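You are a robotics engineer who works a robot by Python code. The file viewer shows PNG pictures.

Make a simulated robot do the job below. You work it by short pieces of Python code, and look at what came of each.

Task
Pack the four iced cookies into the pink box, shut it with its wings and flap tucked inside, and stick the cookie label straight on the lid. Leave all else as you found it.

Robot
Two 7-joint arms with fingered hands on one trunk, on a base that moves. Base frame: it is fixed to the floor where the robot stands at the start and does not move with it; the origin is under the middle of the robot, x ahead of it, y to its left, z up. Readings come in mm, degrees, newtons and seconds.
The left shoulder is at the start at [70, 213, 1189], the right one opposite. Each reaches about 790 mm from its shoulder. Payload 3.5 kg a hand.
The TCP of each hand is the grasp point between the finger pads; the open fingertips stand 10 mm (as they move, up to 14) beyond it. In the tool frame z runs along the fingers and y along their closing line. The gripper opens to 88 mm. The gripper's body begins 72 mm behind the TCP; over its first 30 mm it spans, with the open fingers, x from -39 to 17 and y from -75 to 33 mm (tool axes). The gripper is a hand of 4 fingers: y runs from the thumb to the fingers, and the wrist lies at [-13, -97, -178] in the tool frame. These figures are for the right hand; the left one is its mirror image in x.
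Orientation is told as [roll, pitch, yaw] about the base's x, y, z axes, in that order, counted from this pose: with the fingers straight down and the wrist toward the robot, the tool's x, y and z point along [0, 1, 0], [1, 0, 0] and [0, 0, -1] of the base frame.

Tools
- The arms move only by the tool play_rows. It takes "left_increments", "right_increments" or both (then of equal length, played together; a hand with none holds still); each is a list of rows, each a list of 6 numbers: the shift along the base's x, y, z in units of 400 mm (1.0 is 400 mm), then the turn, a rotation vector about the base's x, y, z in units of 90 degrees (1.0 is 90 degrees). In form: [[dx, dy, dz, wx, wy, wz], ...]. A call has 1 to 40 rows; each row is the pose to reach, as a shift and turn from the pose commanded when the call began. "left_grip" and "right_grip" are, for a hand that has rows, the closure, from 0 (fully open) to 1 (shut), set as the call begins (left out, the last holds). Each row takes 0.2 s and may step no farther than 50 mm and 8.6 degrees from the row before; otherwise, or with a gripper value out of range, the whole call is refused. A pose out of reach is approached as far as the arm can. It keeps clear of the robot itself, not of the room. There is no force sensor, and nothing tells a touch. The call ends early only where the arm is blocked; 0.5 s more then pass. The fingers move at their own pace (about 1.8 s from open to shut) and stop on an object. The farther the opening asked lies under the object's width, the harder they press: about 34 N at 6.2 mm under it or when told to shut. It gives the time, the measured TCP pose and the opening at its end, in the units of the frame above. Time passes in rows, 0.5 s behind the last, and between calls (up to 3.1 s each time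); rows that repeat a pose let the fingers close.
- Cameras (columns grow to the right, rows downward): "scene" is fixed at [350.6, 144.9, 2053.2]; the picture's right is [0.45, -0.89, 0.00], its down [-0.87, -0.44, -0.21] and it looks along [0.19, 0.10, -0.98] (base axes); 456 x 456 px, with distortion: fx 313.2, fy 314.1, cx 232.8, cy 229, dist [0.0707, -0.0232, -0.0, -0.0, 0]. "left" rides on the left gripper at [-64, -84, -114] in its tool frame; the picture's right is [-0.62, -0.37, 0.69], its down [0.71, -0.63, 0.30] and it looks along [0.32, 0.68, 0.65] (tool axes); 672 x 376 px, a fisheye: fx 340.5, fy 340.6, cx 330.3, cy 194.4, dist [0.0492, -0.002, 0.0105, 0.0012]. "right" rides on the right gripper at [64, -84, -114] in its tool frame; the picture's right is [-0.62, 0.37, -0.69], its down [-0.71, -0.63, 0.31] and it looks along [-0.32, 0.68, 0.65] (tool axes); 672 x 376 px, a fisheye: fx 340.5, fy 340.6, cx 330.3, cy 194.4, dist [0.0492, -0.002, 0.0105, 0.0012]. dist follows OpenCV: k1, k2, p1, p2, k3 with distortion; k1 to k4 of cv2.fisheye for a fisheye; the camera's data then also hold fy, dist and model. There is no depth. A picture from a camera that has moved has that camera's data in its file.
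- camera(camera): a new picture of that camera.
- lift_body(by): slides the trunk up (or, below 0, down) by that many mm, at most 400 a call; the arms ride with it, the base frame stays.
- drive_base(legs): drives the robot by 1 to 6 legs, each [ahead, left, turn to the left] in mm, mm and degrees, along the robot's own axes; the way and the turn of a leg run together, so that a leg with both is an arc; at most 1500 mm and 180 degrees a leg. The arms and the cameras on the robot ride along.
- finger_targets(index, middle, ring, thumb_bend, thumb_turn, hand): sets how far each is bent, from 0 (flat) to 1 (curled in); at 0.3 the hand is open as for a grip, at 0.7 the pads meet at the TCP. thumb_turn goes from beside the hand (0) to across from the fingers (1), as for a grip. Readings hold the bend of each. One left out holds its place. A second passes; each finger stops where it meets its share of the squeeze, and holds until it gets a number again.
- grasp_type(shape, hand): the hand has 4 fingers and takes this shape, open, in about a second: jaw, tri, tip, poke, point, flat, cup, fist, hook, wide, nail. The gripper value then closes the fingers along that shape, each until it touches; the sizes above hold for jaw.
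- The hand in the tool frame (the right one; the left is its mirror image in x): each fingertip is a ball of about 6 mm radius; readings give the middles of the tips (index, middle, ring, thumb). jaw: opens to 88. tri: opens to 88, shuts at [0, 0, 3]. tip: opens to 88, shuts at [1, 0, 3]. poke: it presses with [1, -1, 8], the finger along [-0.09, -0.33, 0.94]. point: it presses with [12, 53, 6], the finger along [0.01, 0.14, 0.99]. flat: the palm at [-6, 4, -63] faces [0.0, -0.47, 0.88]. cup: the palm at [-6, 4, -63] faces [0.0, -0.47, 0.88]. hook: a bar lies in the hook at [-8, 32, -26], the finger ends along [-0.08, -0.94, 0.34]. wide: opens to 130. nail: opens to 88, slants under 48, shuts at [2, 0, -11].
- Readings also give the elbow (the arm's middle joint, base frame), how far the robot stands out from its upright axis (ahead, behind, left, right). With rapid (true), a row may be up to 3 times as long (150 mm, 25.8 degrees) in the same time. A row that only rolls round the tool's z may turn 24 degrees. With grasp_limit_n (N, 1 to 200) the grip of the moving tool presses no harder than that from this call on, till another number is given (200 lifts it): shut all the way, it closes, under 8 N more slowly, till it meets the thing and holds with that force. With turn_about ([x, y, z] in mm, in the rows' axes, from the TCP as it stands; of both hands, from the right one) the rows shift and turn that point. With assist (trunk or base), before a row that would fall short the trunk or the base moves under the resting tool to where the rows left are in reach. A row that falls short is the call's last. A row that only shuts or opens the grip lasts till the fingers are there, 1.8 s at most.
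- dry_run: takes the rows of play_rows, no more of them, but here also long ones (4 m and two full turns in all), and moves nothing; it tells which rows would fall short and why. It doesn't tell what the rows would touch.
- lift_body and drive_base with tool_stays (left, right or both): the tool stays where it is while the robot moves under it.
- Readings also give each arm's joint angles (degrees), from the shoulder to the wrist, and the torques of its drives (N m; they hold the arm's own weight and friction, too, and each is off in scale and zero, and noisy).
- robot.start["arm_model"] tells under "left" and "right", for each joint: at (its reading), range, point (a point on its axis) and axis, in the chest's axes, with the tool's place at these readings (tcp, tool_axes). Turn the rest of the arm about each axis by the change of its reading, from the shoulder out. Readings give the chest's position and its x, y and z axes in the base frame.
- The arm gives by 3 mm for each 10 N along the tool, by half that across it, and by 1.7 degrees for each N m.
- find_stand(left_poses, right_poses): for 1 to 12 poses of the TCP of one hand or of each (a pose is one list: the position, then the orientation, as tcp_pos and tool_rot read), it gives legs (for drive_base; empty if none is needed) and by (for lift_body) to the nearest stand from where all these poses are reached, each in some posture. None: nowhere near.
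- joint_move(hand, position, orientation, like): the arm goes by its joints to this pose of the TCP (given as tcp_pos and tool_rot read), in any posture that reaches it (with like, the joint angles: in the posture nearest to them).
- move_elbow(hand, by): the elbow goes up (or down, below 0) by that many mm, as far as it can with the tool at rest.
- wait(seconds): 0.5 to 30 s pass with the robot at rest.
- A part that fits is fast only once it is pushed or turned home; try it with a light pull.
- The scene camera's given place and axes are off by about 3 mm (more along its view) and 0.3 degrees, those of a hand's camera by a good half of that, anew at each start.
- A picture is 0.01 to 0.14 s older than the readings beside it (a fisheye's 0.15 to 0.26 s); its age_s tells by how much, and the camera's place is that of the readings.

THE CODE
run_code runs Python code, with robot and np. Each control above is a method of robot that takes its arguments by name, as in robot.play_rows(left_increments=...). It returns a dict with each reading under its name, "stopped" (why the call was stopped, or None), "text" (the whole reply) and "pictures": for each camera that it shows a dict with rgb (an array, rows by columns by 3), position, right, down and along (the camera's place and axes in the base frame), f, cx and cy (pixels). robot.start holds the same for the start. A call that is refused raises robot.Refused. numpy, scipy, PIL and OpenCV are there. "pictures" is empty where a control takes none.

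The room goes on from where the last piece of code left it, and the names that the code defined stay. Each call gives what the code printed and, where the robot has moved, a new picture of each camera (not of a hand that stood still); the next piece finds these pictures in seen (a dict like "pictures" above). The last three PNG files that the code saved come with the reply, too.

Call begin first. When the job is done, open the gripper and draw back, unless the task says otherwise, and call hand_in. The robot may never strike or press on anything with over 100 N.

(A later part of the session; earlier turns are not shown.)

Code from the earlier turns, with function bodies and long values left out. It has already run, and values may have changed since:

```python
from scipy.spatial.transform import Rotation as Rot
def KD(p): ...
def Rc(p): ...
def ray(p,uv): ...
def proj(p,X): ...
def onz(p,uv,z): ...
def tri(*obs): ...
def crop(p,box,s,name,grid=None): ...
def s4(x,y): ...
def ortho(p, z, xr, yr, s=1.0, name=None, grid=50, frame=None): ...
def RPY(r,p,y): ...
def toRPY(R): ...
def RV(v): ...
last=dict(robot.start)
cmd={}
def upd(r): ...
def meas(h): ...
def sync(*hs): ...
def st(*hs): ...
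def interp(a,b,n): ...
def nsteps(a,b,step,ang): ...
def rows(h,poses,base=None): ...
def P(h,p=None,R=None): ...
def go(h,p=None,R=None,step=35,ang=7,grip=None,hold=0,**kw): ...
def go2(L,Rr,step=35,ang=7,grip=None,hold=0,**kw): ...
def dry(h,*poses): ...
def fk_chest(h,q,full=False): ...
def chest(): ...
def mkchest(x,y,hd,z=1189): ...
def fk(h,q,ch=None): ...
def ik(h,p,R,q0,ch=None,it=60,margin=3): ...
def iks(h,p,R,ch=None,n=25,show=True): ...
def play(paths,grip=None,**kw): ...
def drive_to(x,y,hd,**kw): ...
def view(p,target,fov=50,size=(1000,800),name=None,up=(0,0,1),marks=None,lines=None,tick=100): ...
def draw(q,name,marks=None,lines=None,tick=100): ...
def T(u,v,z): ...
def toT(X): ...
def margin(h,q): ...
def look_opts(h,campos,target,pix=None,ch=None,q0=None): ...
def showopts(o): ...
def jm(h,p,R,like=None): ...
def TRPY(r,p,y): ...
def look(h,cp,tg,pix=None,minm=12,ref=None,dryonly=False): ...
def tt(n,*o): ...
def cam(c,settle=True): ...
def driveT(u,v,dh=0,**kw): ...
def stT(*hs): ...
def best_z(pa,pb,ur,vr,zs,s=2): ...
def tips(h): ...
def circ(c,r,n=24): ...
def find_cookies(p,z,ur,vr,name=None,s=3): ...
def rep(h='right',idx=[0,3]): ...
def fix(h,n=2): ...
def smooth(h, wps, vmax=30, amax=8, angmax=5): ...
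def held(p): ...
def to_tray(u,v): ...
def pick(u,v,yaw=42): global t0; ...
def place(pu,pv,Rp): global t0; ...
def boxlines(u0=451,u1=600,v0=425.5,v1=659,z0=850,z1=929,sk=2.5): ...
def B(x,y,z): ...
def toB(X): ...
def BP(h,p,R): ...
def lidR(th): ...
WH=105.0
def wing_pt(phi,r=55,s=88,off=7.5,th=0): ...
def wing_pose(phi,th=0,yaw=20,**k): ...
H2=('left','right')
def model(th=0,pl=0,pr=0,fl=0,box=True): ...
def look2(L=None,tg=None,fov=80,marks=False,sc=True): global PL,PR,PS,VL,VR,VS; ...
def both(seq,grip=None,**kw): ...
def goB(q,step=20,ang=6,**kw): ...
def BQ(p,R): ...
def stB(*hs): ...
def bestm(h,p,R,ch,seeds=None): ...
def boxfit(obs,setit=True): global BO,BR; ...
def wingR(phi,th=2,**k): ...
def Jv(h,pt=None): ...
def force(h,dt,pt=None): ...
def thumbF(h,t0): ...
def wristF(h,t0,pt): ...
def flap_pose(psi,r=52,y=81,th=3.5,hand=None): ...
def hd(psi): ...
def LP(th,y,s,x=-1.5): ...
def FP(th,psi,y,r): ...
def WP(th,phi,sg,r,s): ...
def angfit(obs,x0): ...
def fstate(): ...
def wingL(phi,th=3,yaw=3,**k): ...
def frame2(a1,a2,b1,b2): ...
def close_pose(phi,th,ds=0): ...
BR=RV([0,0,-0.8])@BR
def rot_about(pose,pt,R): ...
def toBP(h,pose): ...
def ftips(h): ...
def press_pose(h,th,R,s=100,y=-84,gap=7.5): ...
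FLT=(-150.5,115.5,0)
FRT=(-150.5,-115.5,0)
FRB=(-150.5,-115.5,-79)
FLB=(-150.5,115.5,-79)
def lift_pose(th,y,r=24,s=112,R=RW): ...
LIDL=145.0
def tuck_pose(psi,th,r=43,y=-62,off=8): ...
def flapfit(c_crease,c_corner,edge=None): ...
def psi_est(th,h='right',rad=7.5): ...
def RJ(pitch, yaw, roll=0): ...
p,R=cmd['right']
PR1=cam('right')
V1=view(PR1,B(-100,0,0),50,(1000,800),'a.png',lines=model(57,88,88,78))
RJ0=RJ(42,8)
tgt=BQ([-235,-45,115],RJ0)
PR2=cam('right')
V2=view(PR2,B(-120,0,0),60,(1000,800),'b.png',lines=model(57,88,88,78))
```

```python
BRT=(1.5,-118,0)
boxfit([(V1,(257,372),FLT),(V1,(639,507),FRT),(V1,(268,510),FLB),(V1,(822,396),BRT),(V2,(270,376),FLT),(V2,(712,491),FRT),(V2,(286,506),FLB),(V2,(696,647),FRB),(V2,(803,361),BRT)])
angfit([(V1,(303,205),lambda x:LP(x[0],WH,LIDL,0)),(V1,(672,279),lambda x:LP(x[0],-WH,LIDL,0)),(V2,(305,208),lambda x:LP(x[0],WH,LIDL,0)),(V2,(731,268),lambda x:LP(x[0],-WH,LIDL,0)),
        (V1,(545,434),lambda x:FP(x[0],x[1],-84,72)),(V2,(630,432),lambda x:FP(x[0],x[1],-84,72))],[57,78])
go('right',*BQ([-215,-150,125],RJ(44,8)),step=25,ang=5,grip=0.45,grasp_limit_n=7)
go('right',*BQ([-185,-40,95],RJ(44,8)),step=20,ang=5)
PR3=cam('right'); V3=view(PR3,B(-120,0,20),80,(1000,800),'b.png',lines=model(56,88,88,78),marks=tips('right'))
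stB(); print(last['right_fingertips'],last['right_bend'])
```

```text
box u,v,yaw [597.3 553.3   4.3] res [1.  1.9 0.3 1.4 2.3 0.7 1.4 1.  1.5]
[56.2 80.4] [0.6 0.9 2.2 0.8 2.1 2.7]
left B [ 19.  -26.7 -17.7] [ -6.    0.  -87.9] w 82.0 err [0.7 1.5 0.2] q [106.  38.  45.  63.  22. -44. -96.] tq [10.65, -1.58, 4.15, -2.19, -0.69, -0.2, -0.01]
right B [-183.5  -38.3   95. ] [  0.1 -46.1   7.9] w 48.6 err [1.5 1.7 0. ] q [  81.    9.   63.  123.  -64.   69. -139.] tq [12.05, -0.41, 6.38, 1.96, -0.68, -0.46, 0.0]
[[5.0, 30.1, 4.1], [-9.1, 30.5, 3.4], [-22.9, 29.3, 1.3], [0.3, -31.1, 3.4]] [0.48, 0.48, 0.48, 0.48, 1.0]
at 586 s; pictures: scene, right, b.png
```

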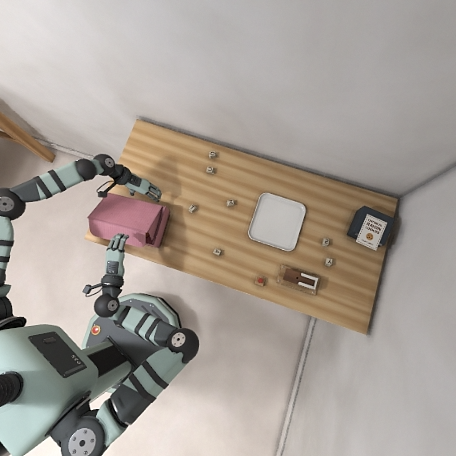

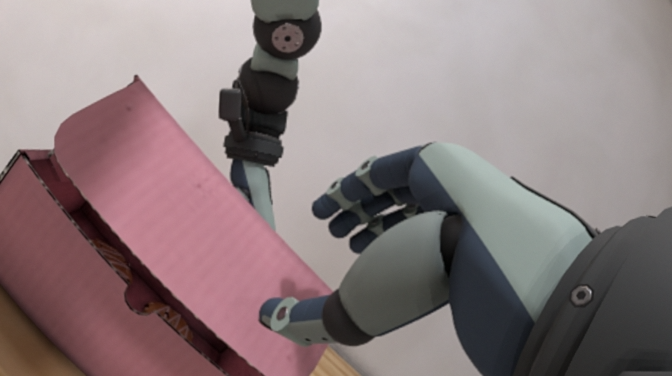

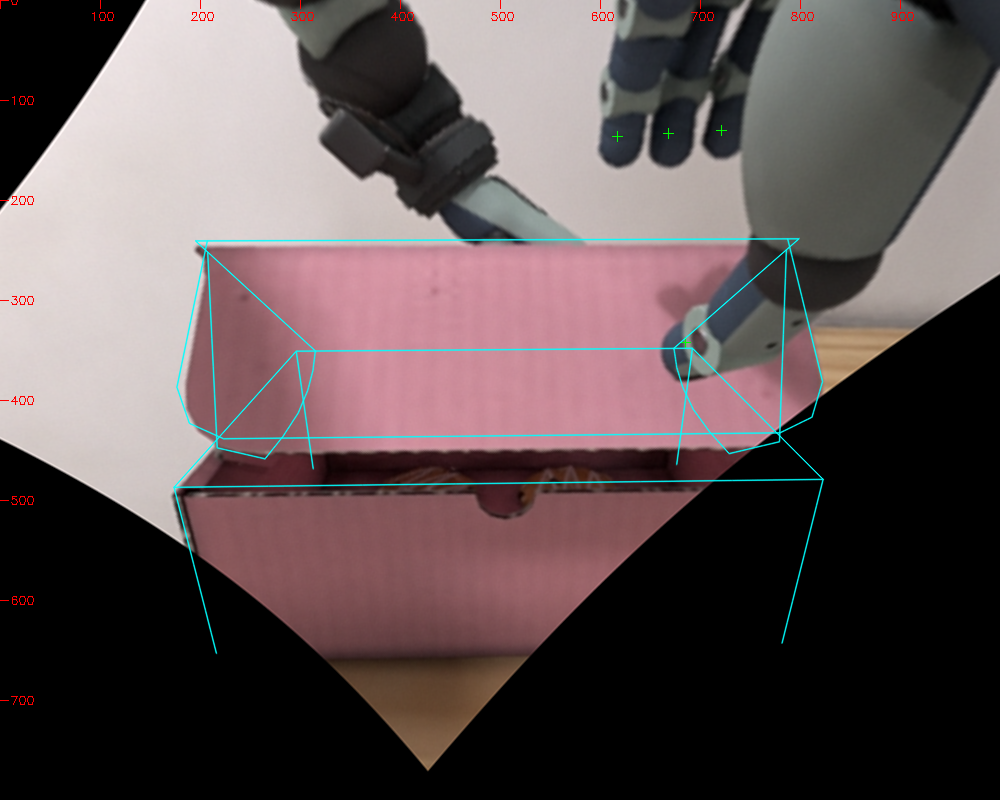

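```python
go('left',*BQ([11,-25,-18],(-6,0,-87)),step=4)
RL=lidR(56).T@RJ(44,8); THB=np.array([0.3,-31.1,3.4])
def tp2(psi,th,r=48,y=-27,off=7.5,RL_=None):
    Q=RL if RL_ is None else RL_
    a=np.radians(psi); pt=np.array([-1.5-r*np.sin(a)+off*np.cos(a),y,LIDL+r*np.cos(a)+off*np.sin(a)])
    return BQ(lidR(th)@(pt-Q@THB),lidR(th)@Q)
def rep(th):
    print('lid-frame tips',[(lidR(th).T@toB(t)).round(1) for t in tips('right')]); print('psi',psi_est(th),last['right_bend'],last['right_fingertips'][3],'| left',last['left_bend'],[toB(t).round(1) for t in tips('left')[[0,3]]]); stB('right')
go('right',*tp2(70,56),step=10); fix('right'); rep(56)
play({'right':[tp2(a,56) for a in np.arange(73,101,3)]}); rep(56)
PR3=cam('right'); V3=view(PR3,B(-140,0,20),80,(1000,800),'b.png',lines=model(56,88,88,100),marks=tips('right')); rep(56)
```

```text
lid-frame tips [array([ 16. , -16.3, 157.4]), array([ 17.6, -30.3, 156.4]), array([ 17.8, -44.3, 157.1]), array([-43.6, -26.8, 167.7])]
psi (array([-163.4,  -26.8,   57.6]), np.float64(70.7), np.float64(47.8), array([-178.8,    0. ,   36.8])) [0.48, 0.48, 0.48, 0.48, 1.0] [0.3, -31.1, 3.4] | left [0.3, 0.3, 0.3, 0.35, 0.97] [array([  7.7, -75.2, -19.1]), array([  8.1,  24.8, -19.4])]
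right B [-144.4  -24.5   82.4] [  0.1 -46.1   7.8] w 48.6 err [ 0.8  0.2 -0. ] q [  75.    8.   73.  113.  -42.   64. -125.] tq [12.92, -0.8, 6.93, 2.25, -0.88, -0.34, -0.01]
lid-frame tips [array([  9.1, -14.4, 134.4]), array([ 10.7, -28.4, 133.4]), array([ 10.9, -42.4, 134. ]), array([-49.9, -24.8, 146.4])]
psi (array([-149.3,  -24.8,   40.5]), np.float64(97.3), np.float64(48.4), array([-153.4,    0. ,   15.5])) [0.48, 0.48, 0.48, 0.48, 1.0] [0.6, -30.8, 1.8] | left [0.3, 0.3, 0.3, 0.35, 0.97] [array([  7.8, -75.2, -19. ]), array([  8.2,  24.8, -19.3])]
right B [-129.3  -22.6   63.9] [  0.2 -46.    7.8] w 49.1 err [-0.9  2.   0.1] q [  72.    7.   73.  108.  -40.   60. -124.] tq [12.33, -1.53, 7.06, 1.73, -0.79, -0.42, 0.04]
lid-frame tips [array([  9. , -14.3, 134.3]), array([ 10.6, -28.3, 133.3]), array([ 10.9, -42.3, 133.9]), array([-50. , -24.7, 146.3])]
psi (array([-149.2,  -24.7,   40.4]), np.float64(97.3), np.float64(48.5), array([-153.4,    0. ,   15.5])) [0.48, 0.48, 0.48, 0.48, 1.0] [0.6, -30.8, 1.8] | left [0.3, 0.3, 0.3, 0.35, 0.97] [array([  7.8, -75.2, -19. ]), array([  8.2,  24.8, -19.3])]
right B [-129.2  -22.5   63.8] [  0.2 -46.    7.9] w 49.0 err [-0.8  2.1  0. ] q [  72.    7.   73.  108.  -40.   60. -124.] tq [12.9, -1.22, 6.88, 2.04, -0.9, -0.36, -0.01]
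at 593 s; pictures: scene, right, left, b.png
```

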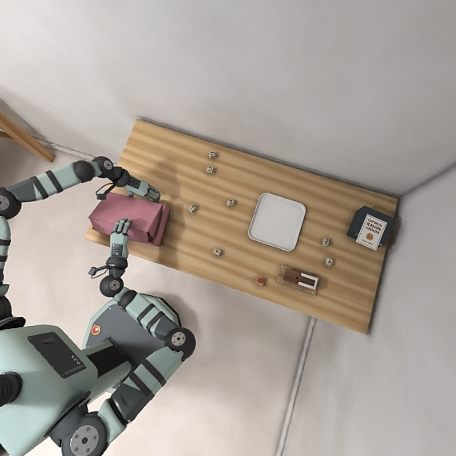

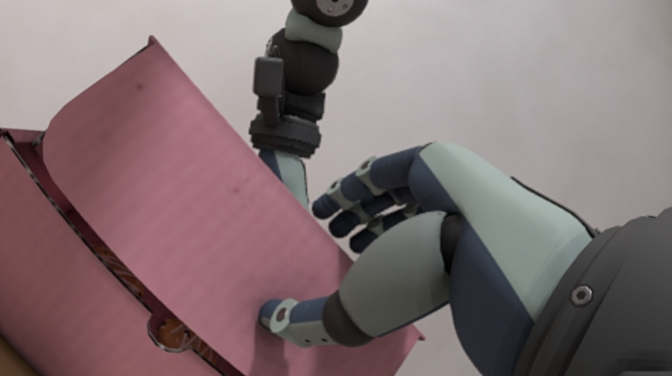

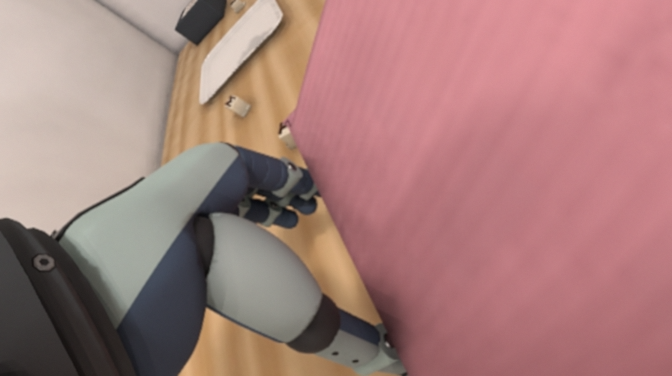

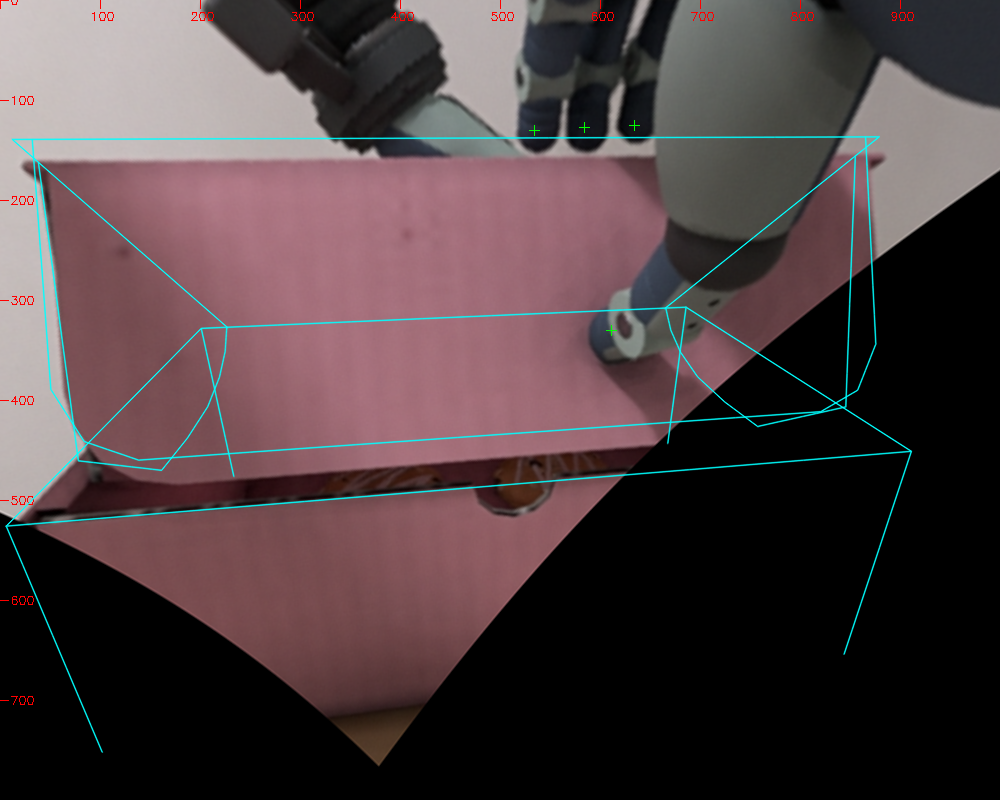

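```python
play({'right':[tp2(a,56) for a in np.arange(102,119,2)]}); rep(57)
PR3=cam('right'); V3=view(PR3,B(-140,0,20),85,(1000,800),'b.png',lines=model(57.5,88,88,112),marks=tips('right')); rep(57)
PS=cam('scene',False); VS=view(PS,B(-50,0,50),24,(900,700),'c.png',up=(1,.146,0))
```

```text
lid-frame tips [array([ 13.5, -15.2, 119.5]), array([ 15.1, -29.2, 118.5]), array([ 15.3, -43.2, 119.1]), array([-45.3, -25.5, 132.5])]
psi (array([-135.8,  -25.5,   34.2]), np.float64(115.4), np.float64(45.5), array([-132. ,    0. ,    6.3])) [0.48, 0.48, 0.48, 0.48, 1.0] [0.6, -30.8, 1.8] | left [0.3, 0.3, 0.3, 0.38, 0.99] [array([  8.1, -75. , -19. ]), array([  8.7,  23.6, -19.2])]
right B [-115.8  -23.4   57.6] [  0.2 -46.    7.8] w 48.5 err [-1.3  1.2 -0. ] q [  71.    7.   75.  104.  -36.   58. -121.] tq [13.02, -0.72, 7.16, 1.19, -0.98, -0.23, -0.05]
lid-frame tips [array([ 13.5, -15. , 119.4]), array([ 15. , -29. , 118.4]), array([ 15.2, -43. , 119. ]), array([-45.3, -25.3, 132.4])]
psi (array([-135.8,  -25.3,   34.1]), np.float64(115.5), np.float64(45.6), array([-131.9,    0. ,    6.3])) [0.48, 0.48, 0.48, 0.48, 1.0] [0.6, -30.8, 1.8] | left [0.3, 0.3, 0.3, 0.38, 0.98] [array([  8. , -75.7, -19.1]), array([  9. ,  22.1, -18.5])]
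right B [-115.8  -23.2   57.5] [  0.3 -46.    7.8] w 48.5 err [-1.3  1.4 -0.1] q [  71.    7.   75.  104.  -36.   58. -121.] tq [13.29, -0.64, 7.08, 0.95, -1.02, -0.14, -0.09]
at 599 s; pictures: scene, right, left, b.png, c.png
```

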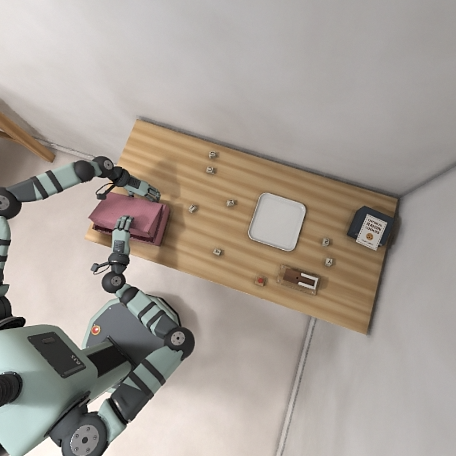

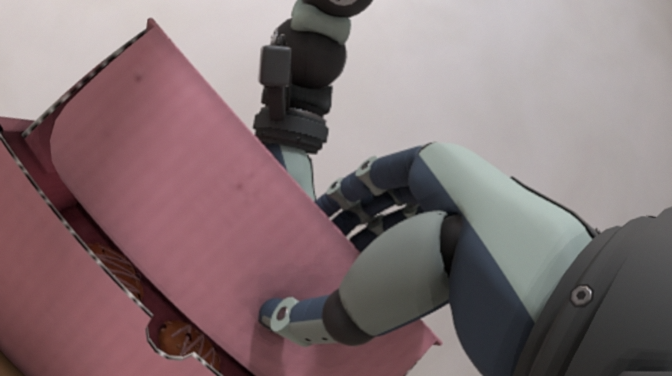

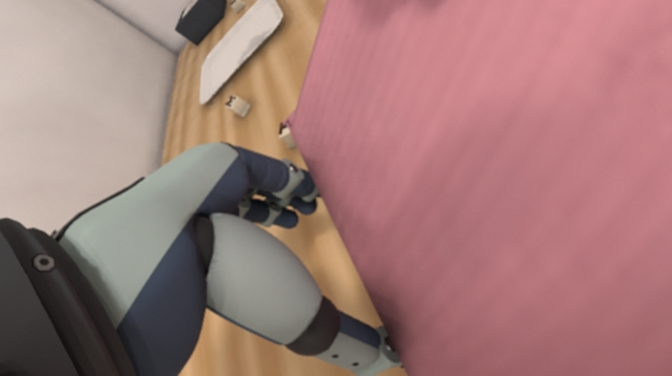

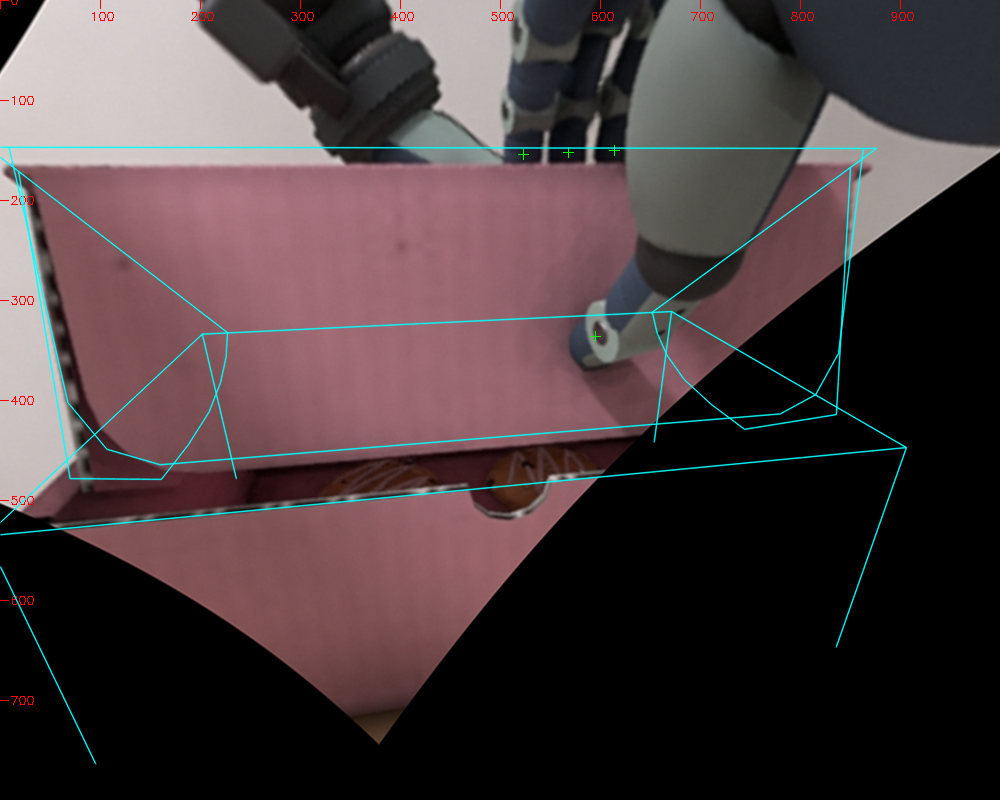

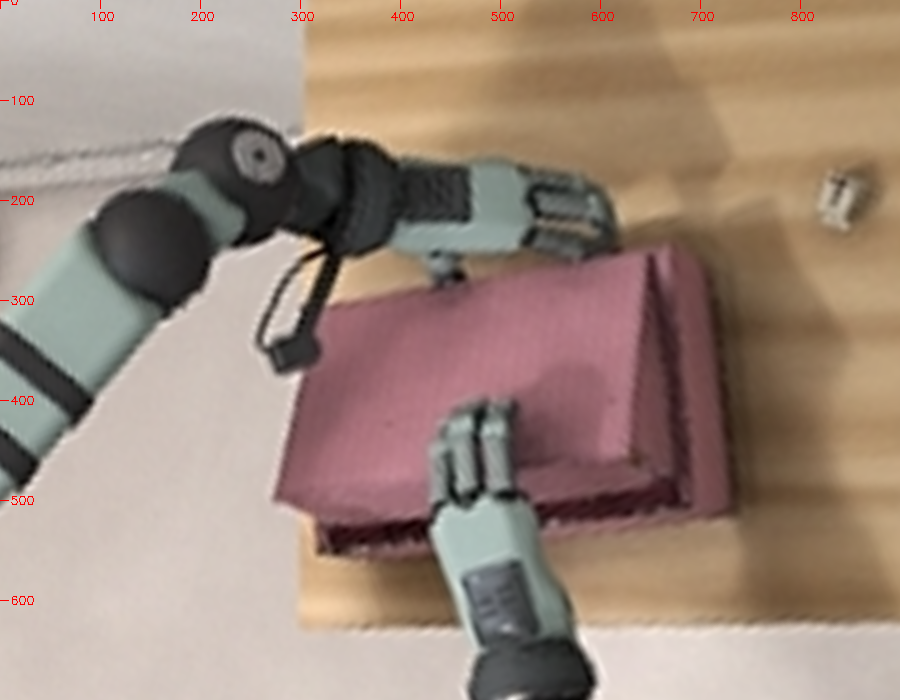

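```python
seq=[tp2(118-3*k/10,56+k) for k in range(1,11)]
play({'right':seq}); rep(65)
PR3=cam('right'); V3=view(PR3,B(-140,0,10),90,(1000,800),'b.png',marks=tips('right')); rep(65)
PS=cam('scene',False); VS=view(PS,B(-50,0,50),24,(900,700),'c.png',up=(1,.146,0))
```

```text
lid-frame tips [array([ 10.1, -14.8, 121.9]), array([ 11.8, -28.8, 120.9]), array([ 12. , -42.8, 121.5]), array([-49.6, -25.6, 132.3])]
psi (array([-140.9,  -25.6,   11. ]), np.float64(113.4), np.float64(49.7), array([-134. ,    0. ,  -12.1])) [0.48, 0.48, 0.48, 0.48, 1.0] [0.3, -31.3, 2.3] | left [0.28, 0.3, 0.3, 0.38, 0.97] [array([  7.4, -77. , -19. ]), array([  6.9,  19.9, -18.5])]
right B [-125.5  -23.1   38.2] [ -2.4 -55.9  10. ] w 49.2 err [-0.2  1.5  1.1] q [  68.    2.   61.   98.  -66.   48. -136.] tq [12.04, -1.78, 6.16, 1.25, -0.86, -0.38, -0.08]
lid-frame tips [array([ 10. , -14.6, 121.9]), array([ 11.7, -28.6, 120.9]), array([ 11.9, -42.6, 121.5]), array([-49.7, -25.4, 132.4])]
psi (array([-141. ,  -25.4,   10.9]), np.float64(113.4), np.float64(49.8), array([-134.1,    0. ,  -12.1])) [0.48, 0.48, 0.48, 0.48, 1.0] [0.3, -31.3, 2.3] | left [0.28, 0.3, 0.3, 0.38, 0.97] [array([  8.5, -76.9, -19.4]), array([  6.8,  19.8, -18.6])]
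right B [-125.5  -22.9   38.1] [ -2.4 -55.9  10. ] w 49.2 err [-0.2  1.8  1. ] q [  68.    2.   61.   98.  -65.   48. -136.] tq [12.76, -1.49, 6.36, 1.39, -0.71, -0.22, -0.02]
at 607 s; pictures: scene, right, b.png, c.png
```

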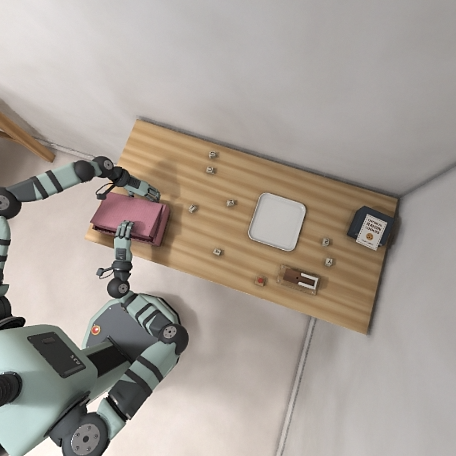

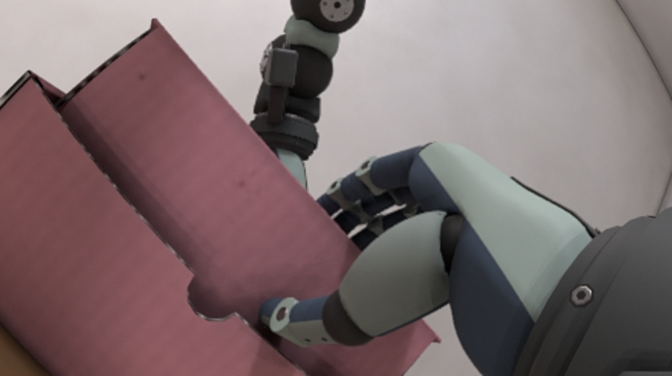

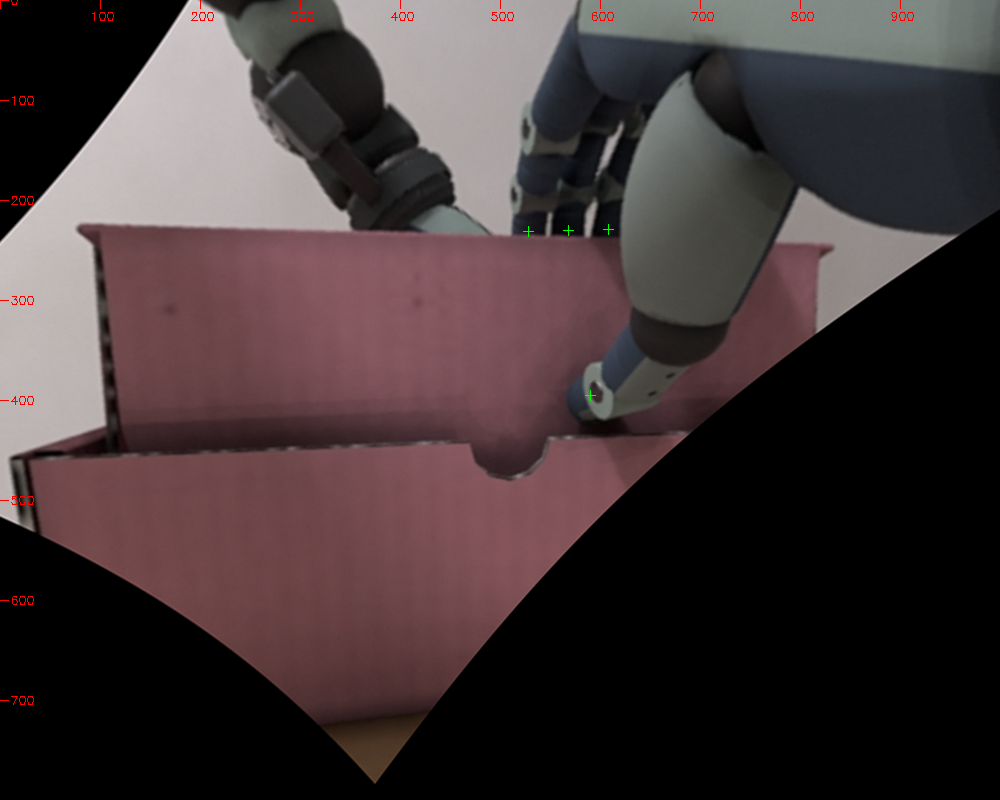

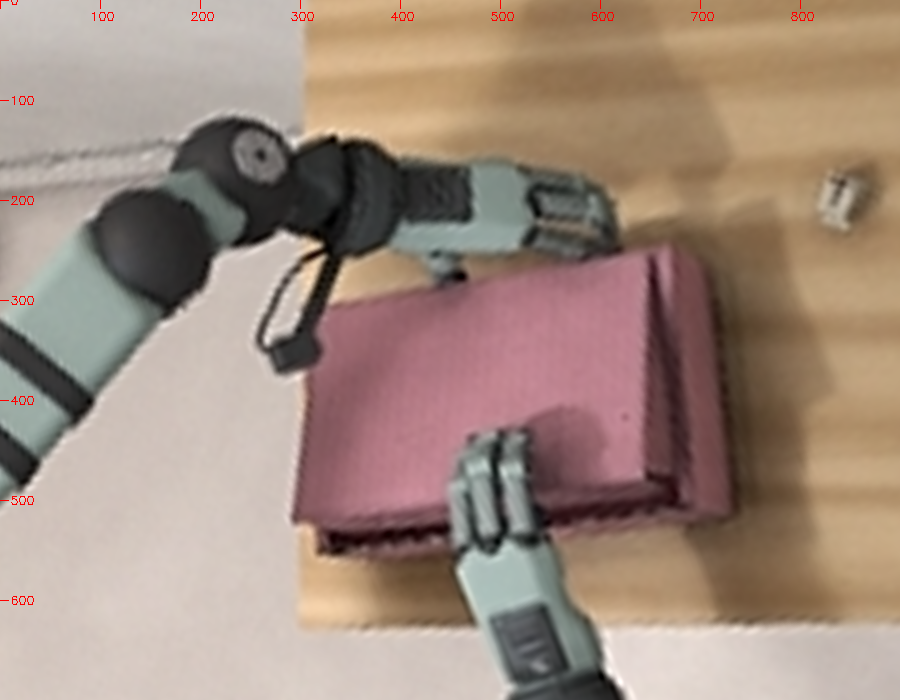

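```python
def pp(th,R,s=126,y=-22,gap=7.0): return BQ(*press_pose('right',th,R,s=s,y=y,gap=gap))
ch=chest()
for pitch,yaw in [(68,15),(68,25),(68,35),(72,35),(64,25)]:
    out=[];q=last['right_joint angles']
    for th in (66,75,90):
        q,e=ik('right',*pp(th,RJ(pitch,yaw)),q,ch); out.append((round(margin('right',q)),round(e,1)))
    p,R=pp(66,RJ(pitch,yaw)); print(pitch,yaw,out,q.round(),[toB(p+R@t).round(0) for t in ftips('right')])
```

```text
68 15 [(23, np.float64(0.2)), (26, np.float64(0.0)), (30, np.float64(0.0))] [  53.    7.  111.  105.   34.   59. -101.] [array([-115.,   -8.,   59.]), array([-111.,  -22.,   60.]), array([-110.,  -36.,   61.]), array([-170.,  -28.,   38.])]
68 25 [(34, np.float64(0.1)), (35, np.float64(0.0)), (36, np.float64(0.0))] [ 71.  13.  95. 105.  31.  41. -88.] [array([-117.,   -9.,   60.]), array([-111.,  -22.,   61.]), array([-107.,  -35.,   62.]), array([-167.,  -38.,   38.])]
68 35 [(37, np.float64(0.0)), (38, np.float64(0.0)), (38, np.float64(0.0))] [ 81.  15.  84. 102.  23.  24. -88.] [array([-119.,  -11.,   61.]), array([-111.,  -22.,   61.]), array([-104.,  -34.,   63.]), array([-163.,  -47.,   39.])]
72 35 [(35, np.float64(0.1)), (36, np.float64(0.0)), (36, np.float64(0.0))] [ 81.  13.  88. 100.  32.  24. -85.] [array([-119.,  -11.,   61.]), array([-111.,  -22.,   61.]), array([-104.,  -34.,   63.]), array([-164.,  -48.,   43.])]
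64 25 [(36, np.float64(0.0)), (37, np.float64(0.0)), (38, np.float64(0.0))] [ 72.  15.  88. 106.  19.  40. -92.] [array([-117.,   -9.,   60.]), array([-111.,  -22.,   61.]), array([-107.,  -35.,   62.]), array([-166.,  -37.,   34.])]
at 607 s; pictures: none, as the robot has not moved
```

```python
RPR=RJ(58,22)
A=pp(66,RPR,s=124,y=-26)
mid=ftips('right')[1]
p0,R0=cmd['right']; f0=p0+R0@mid; f1=A[0]+A[1]@mid
rv=Rot.from_matrix(A[1]@R0.T).as_rotvec(); seq=[]
for k in np.linspace(0,1,11)[1:]:
    R=Rot.from_rotvec(rv*k).as_matrix()@R0; seq.append((f0+(f1-f0)*k-R@mid,R))
print([toB(p+R@THB).round(0) for p,R in seq[::3]])
seq2=[pp(t,RPR,s=124,y=-26) for t in np.arange(67.5,80.1,1.5)]
r=robot.dry_run(right_increments=rows('right',seq+seq2)); print(r['text'][:300])
if 'short' not in r['text'].split('\n')[0] or 'no row' in r['text']:
    play({'right':seq+seq2}); rep(80)
    PR3=cam('right'); V3=view(PR3,B(-140,0,10),90,(1000,800),'b.png',marks=tips('right'))
    PS=cam('scene',False); VS=view(PS,B(-50,0,50),24,(900,700),'c.png',up=(1,.146,0))
```

```text
[array([-142.,  -28.,   11.]), array([-150.,  -31.,   15.]), array([-156.,  -34.,   21.]), array([-161.,  -37.,   27.])]
every row is in reach
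right fingertips at the last pose, as now bent (base frame): [[391.0, 595.0, 959.0], [399.0, 583.0, 960.0], [406.0, 571.0, 962.0], [351.0, 561.0, 928.0]]
lid-frame tips [array([ 19.2, -14.7, 157.9]), array([ 23.9, -24.9, 150.3]), array([ 26.9, -37. , 143.8]), array([-37.6, -30.7, 140.9])]
psi (array([-145.2,  -30.7,  -12.6]), np.float64(108.5), np.float64(36.3), array([-132.5,    0. ,  -47.5])) [0.48, 0.48, 0.48, 0.48, 1.0] [0.3, -31.3, 2.3] | left [0.31, 0.3, 0.3, 0.3, 0.97] [array([ 21.6, -54.6,  20.9]), array([ -6.3,  -1.2, -58.5])]
right B [-149.5  -26.1   18.2] [  0.  -32.3  21.9] w 48.6 err [-0.1  1.8  0.3] q [ 76.  16.  82. 109.   6.  45. -94.] tq [12.29, -0.09, 6.42, 2.13, -0.73, -0.03, -0.06]
at 614 s; pictures: scene, right, left, b.png, c.png
```

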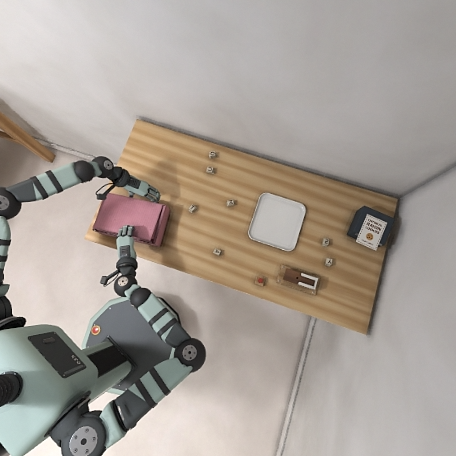

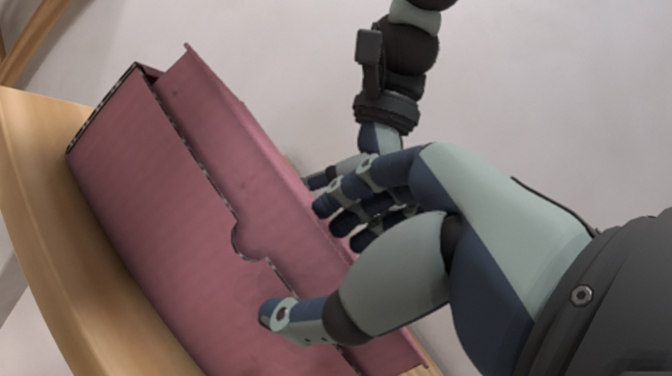

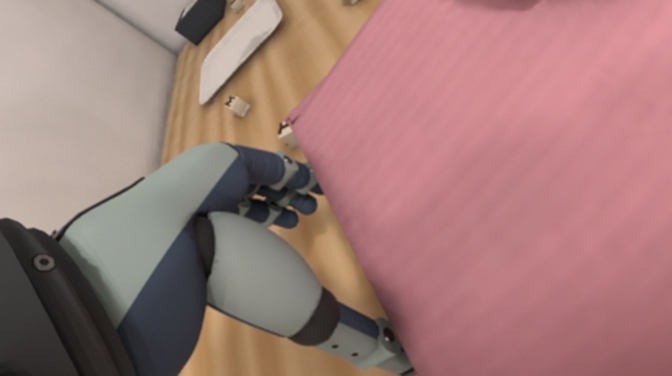

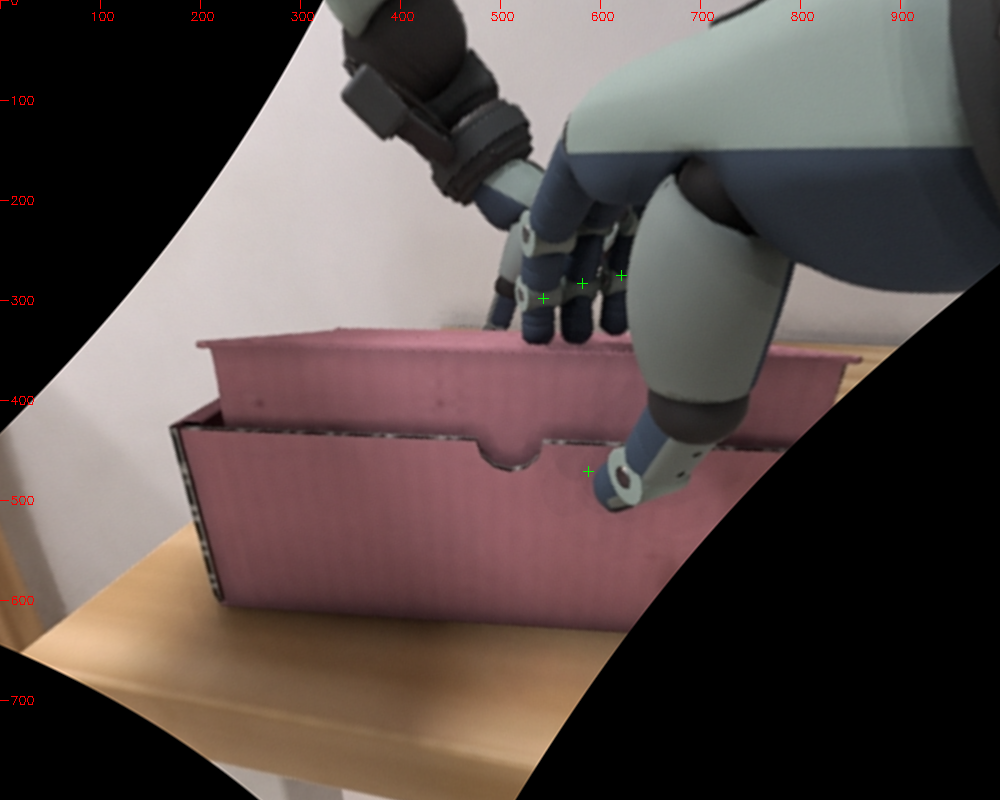

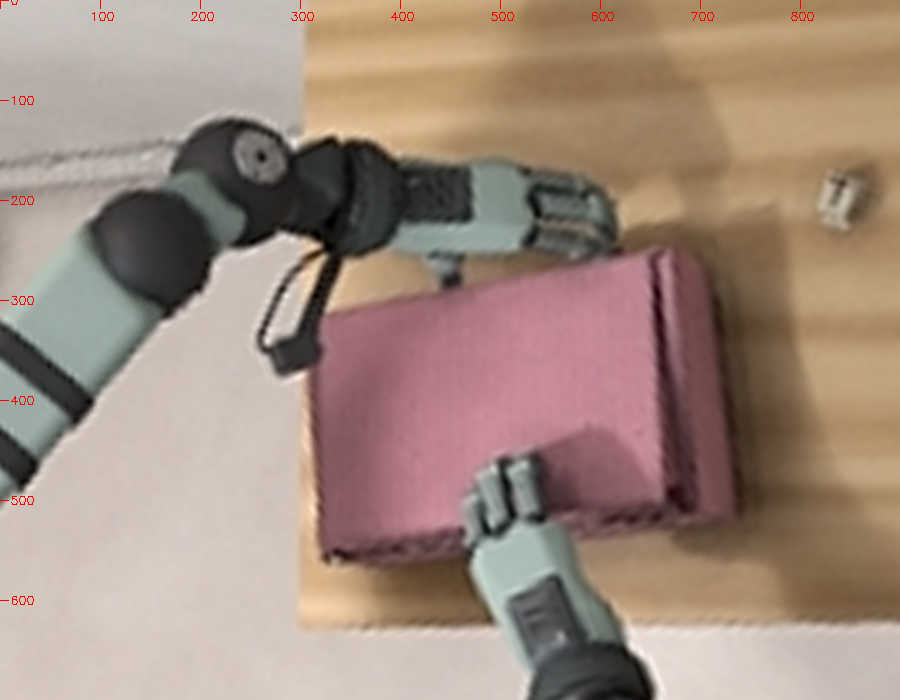

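```python
R0=np.array([[0,1,0],[1,0,0],[0,0,-1]],float).T
import types
used=set()
for k,v in list(globals().items()):
    if isinstance(v,types.FunctionType) and v.__globals__ is globals():
        st_=[v.__code__]
        while st_:
            c=st_.pop(); used|=set(n for n in c.co_names if n in globals() and not callable(globals()[n]) and not isinstance(globals()[n],types.ModuleType)); st_+=[x for x in c.co_consts if isinstance(x,types.CodeType)]
print(sorted(used))
rep(80); stB()
print([np.degrees(np.linalg.norm(Rot.from_matrix(meas(h)[1]@cmd[h][1].T).as_rotvec())) for h in H2])
```

```text
['AM', 'BO', 'BR', 'CAMT', 'FLAPL', 'FT', 'H2', 'LIDL', 'MX', 'MY', 'PL', 'PR', 'PS', 'R0', 'RC', 'RL', 'RT', 'TH', 'THB', 'THC', 'THR', 'THUMB', 'TR', 'VL', 'VR', 'VS', 'WH', 'WING', 'cmd', 'last', 'robot', 't0', 'x']
lid-frame tips [array([  8.9, -11. , 129.7]), array([ 10.2, -24.2, 124.5]), array([ 11.9, -37.8, 121.5]), array([-30.4, -35.2, 170.7])]
psi (array([-173.4,  -35.2,   -0.3]), np.float64(59.6), np.float64(38.7), array([-189.7,    0. ,  -31.1])) [0.48, 0.48, 0.48, 0.48, 1.0] [0.3, -31.3, 2.3] | left [0.31, 0.3, 0.3, 0.3, 0.97] [array([  6.5, -75.1, -19.3]), array([  7.3,  24.6, -18.5])]
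right B [-149.8  -26.    18.3] [  0.  -32.2  21.9] w 48.6 err [-0.4  1.9  0.4] q [ 76.  16.  82. 109.   6.  45. -94.] tq [12.93, 0.0, 6.48, 2.1, -0.83, 0.01, -0.06]
left B [ 10.2 -25.7 -17.6] [ -6.2  -0.1 -87. ] w 85.2 err [-0.8 -0.7  0.4] q [106.  40.  46.  67.  23. -42. -95.] tq [10.59, -1.83, 3.99, -2.09, -0.73, -0.26, 0.01]
right B [-149.8  -26.    18.3] [  0.  -32.2  21.9] w 48.6 err [-0.4  1.9  0.4] q [ 76.  16.  82. 109.   6.  45. -94.] tq [12.93, 0.0, 6.48, 2.1, -0.83, 0.01, -0.06]
[np.float64(0.22433201999787786), np.float64(0.23213937551198982)]
at 614 s; pictures: none, as the robot has not moved
```

```python
play({'right':[pp(t,RPR,s=124,y=-26) for t in np.arange(81.5,89.1,1.5)]}); rep(89)
PR3=cam('right'); V3=view(PR3,B(-140,0,0),90,(1000,800),'b.png',marks=tips('right'))
PS=cam('scene',False); VS=view(PS,B(-50,0,50),24,(900,700),'c.png',up=(1,.146,0)); rep(89)
```

```text
lid-frame tips [array([  8.6, -12.6, 129.4]), array([  9.3, -24.9, 123.7]), array([  9.7, -39. , 120.7]), array([-24.5, -36.4, 175.8])]
psi (array([-176.2,  -36.4,  -21.5]), np.float64(48.1), np.float64(38.4), array([-194. ,    0. ,  -51.7])) [0.49, 0.47, 0.48, 0.48, 1.0] [0.3, -31.3, 2.3] | left [0.31, 0.3, 0.3, 0.3, 0.97] [array([  6.6, -75.1, -19.5]), array([  7.4,  24.6, -18.7])]
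right B [-152.6  -27.3   -2.8] [  0.  -32.3  21.9] w 48.6 err [0.3 0.7 0.8] q [ 74.  16.  79. 108.  -0.  44. -98.] tq [12.22, 0.24, 6.2, 2.15, -0.86, 0.03, -0.06]
lid-frame tips [array([  7.3, -12.8, 129.1]), array([  9.2, -25.1, 124. ]), array([  9.5, -39.2, 120.9]), array([-24.6, -36.5, 176. ])]
psi (array([-176.4,  -36.5,  -21.6]), np.float64(47.9), np.float64(38.7), array([-194.2,    0. ,  -51.6])) [0.48, 0.47, 0.48, 0.48, 1.0] [0.3, -31.3, 2.3] | left [0.31, 0.3, 0.3, 0.3, 0.97] [array([  6.5, -75.1, -19.4]), array([  7.3,  24.6, -18.6])]
right B [-152.9  -27.4   -2.9] [  0.  -32.3  21.9] w 49.3 err [0.  0.5 0.7] q [ 74.  16.  79. 108.   0.  44. -98.] tq [12.91, -0.05, 6.48, 2.1, -0.79, -0.02, -0.01]
at 616 s; pictures: scene, right, b.png, c.png
```

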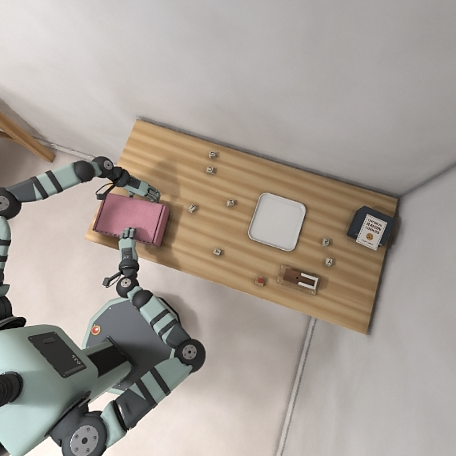

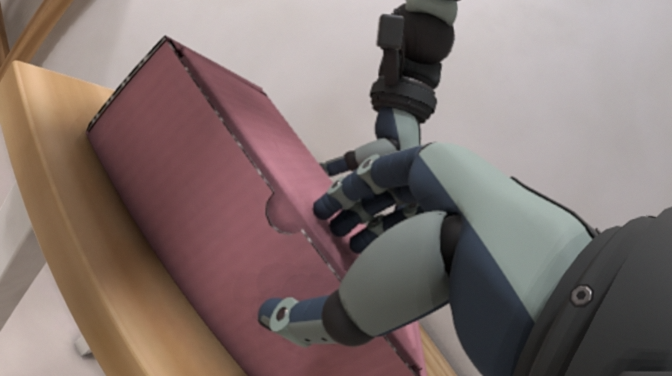

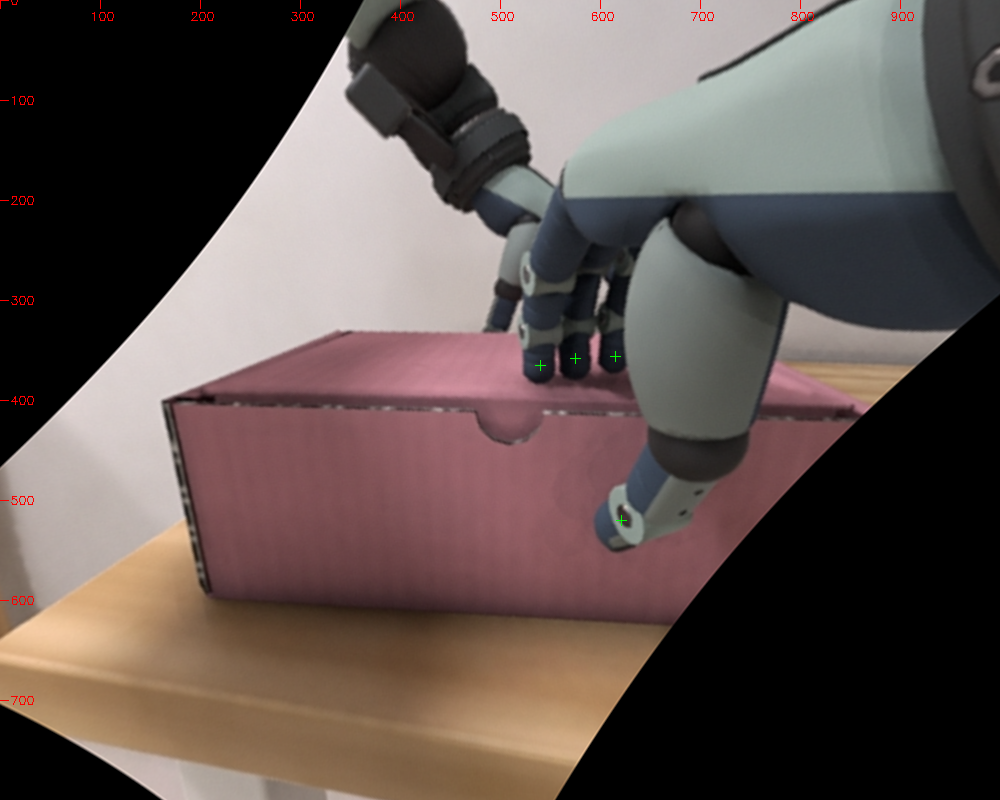

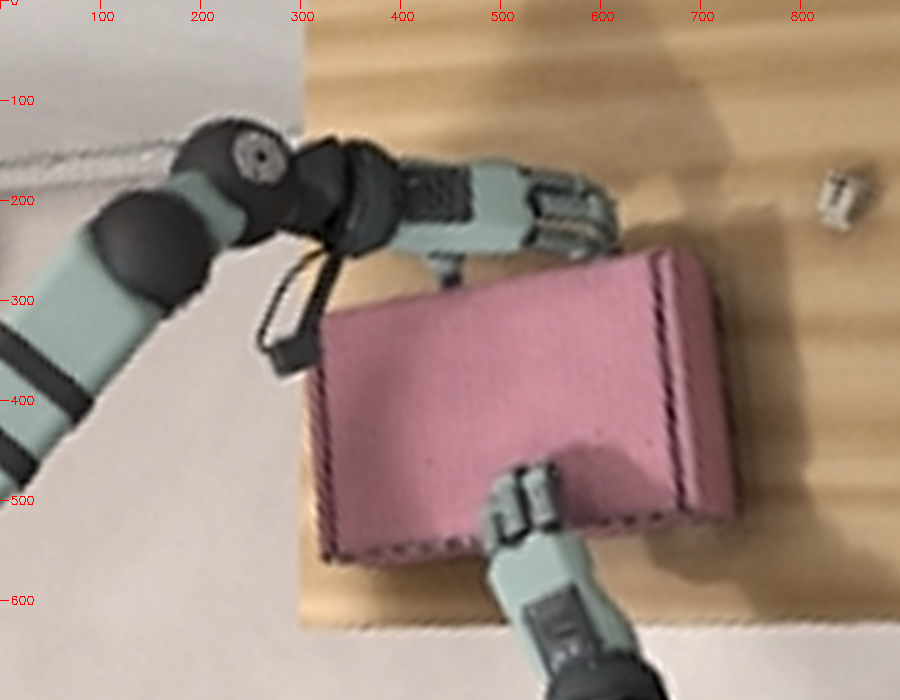

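```python
for t in (89.7,90.4,91.0):
    play({'right':[pp(t,RPR,s=124,y=-26)]*2}); print(t,[toB(x).round(1) for x in tips('right')[:3]],last['right_bend'],last['right_joint torques'],((meas('right')[0]-cmd['right'][0])@BR).round(1))
PR3=cam('right'); V3=view(PR3,B(-140,0,0),90,(1000,800),'a.png')
p,R=cmd['right']
go('right',p+np.array([0,0,25]),step=5)
upd(robot.wait(seconds=2))
PR4=cam('right'); V4=view(PR4,B(-140,0,0),90,(1000,800),'b.png')
```

```text
89.7 [array([-130.1,  -12.4,   10.5]), array([-124.4,  -25.6,   10. ]), array([-120.3,  -38.9,   11.4])] [0.49, 0.48, 0.48, 0.48, 1.0] [12.53, -0.54, 6.58, 1.75, -0.83, 0.08, -0.03] [0.6 1.2 1.6]
90.4 [array([-129.5,  -11.1,    5.2]), array([-124.3,  -24.8,    6.5]), array([-121. ,  -37.9,    7.1])] [0.48, 0.48, 0.48, 0.48, 1.0] [12.42, -0.56, 6.48, 2.1, -0.9, -0.04, -0.03] [-0.9  1.5 -0.5]
91.0 [array([-130.7,  -10.9,    5.1]), array([-125.7,  -25. ,    6.9]), array([-122.3,  -37.7,    7. ])] [0.48, 0.48, 0.48, 0.48, 1.0] [12.01, -0.22, 6.13, 2.61, -0.87, -0.08, -0.04] [-1.3  1.4  0.2]
at 623 s; pictures: scene, right, a.png, b.png
```

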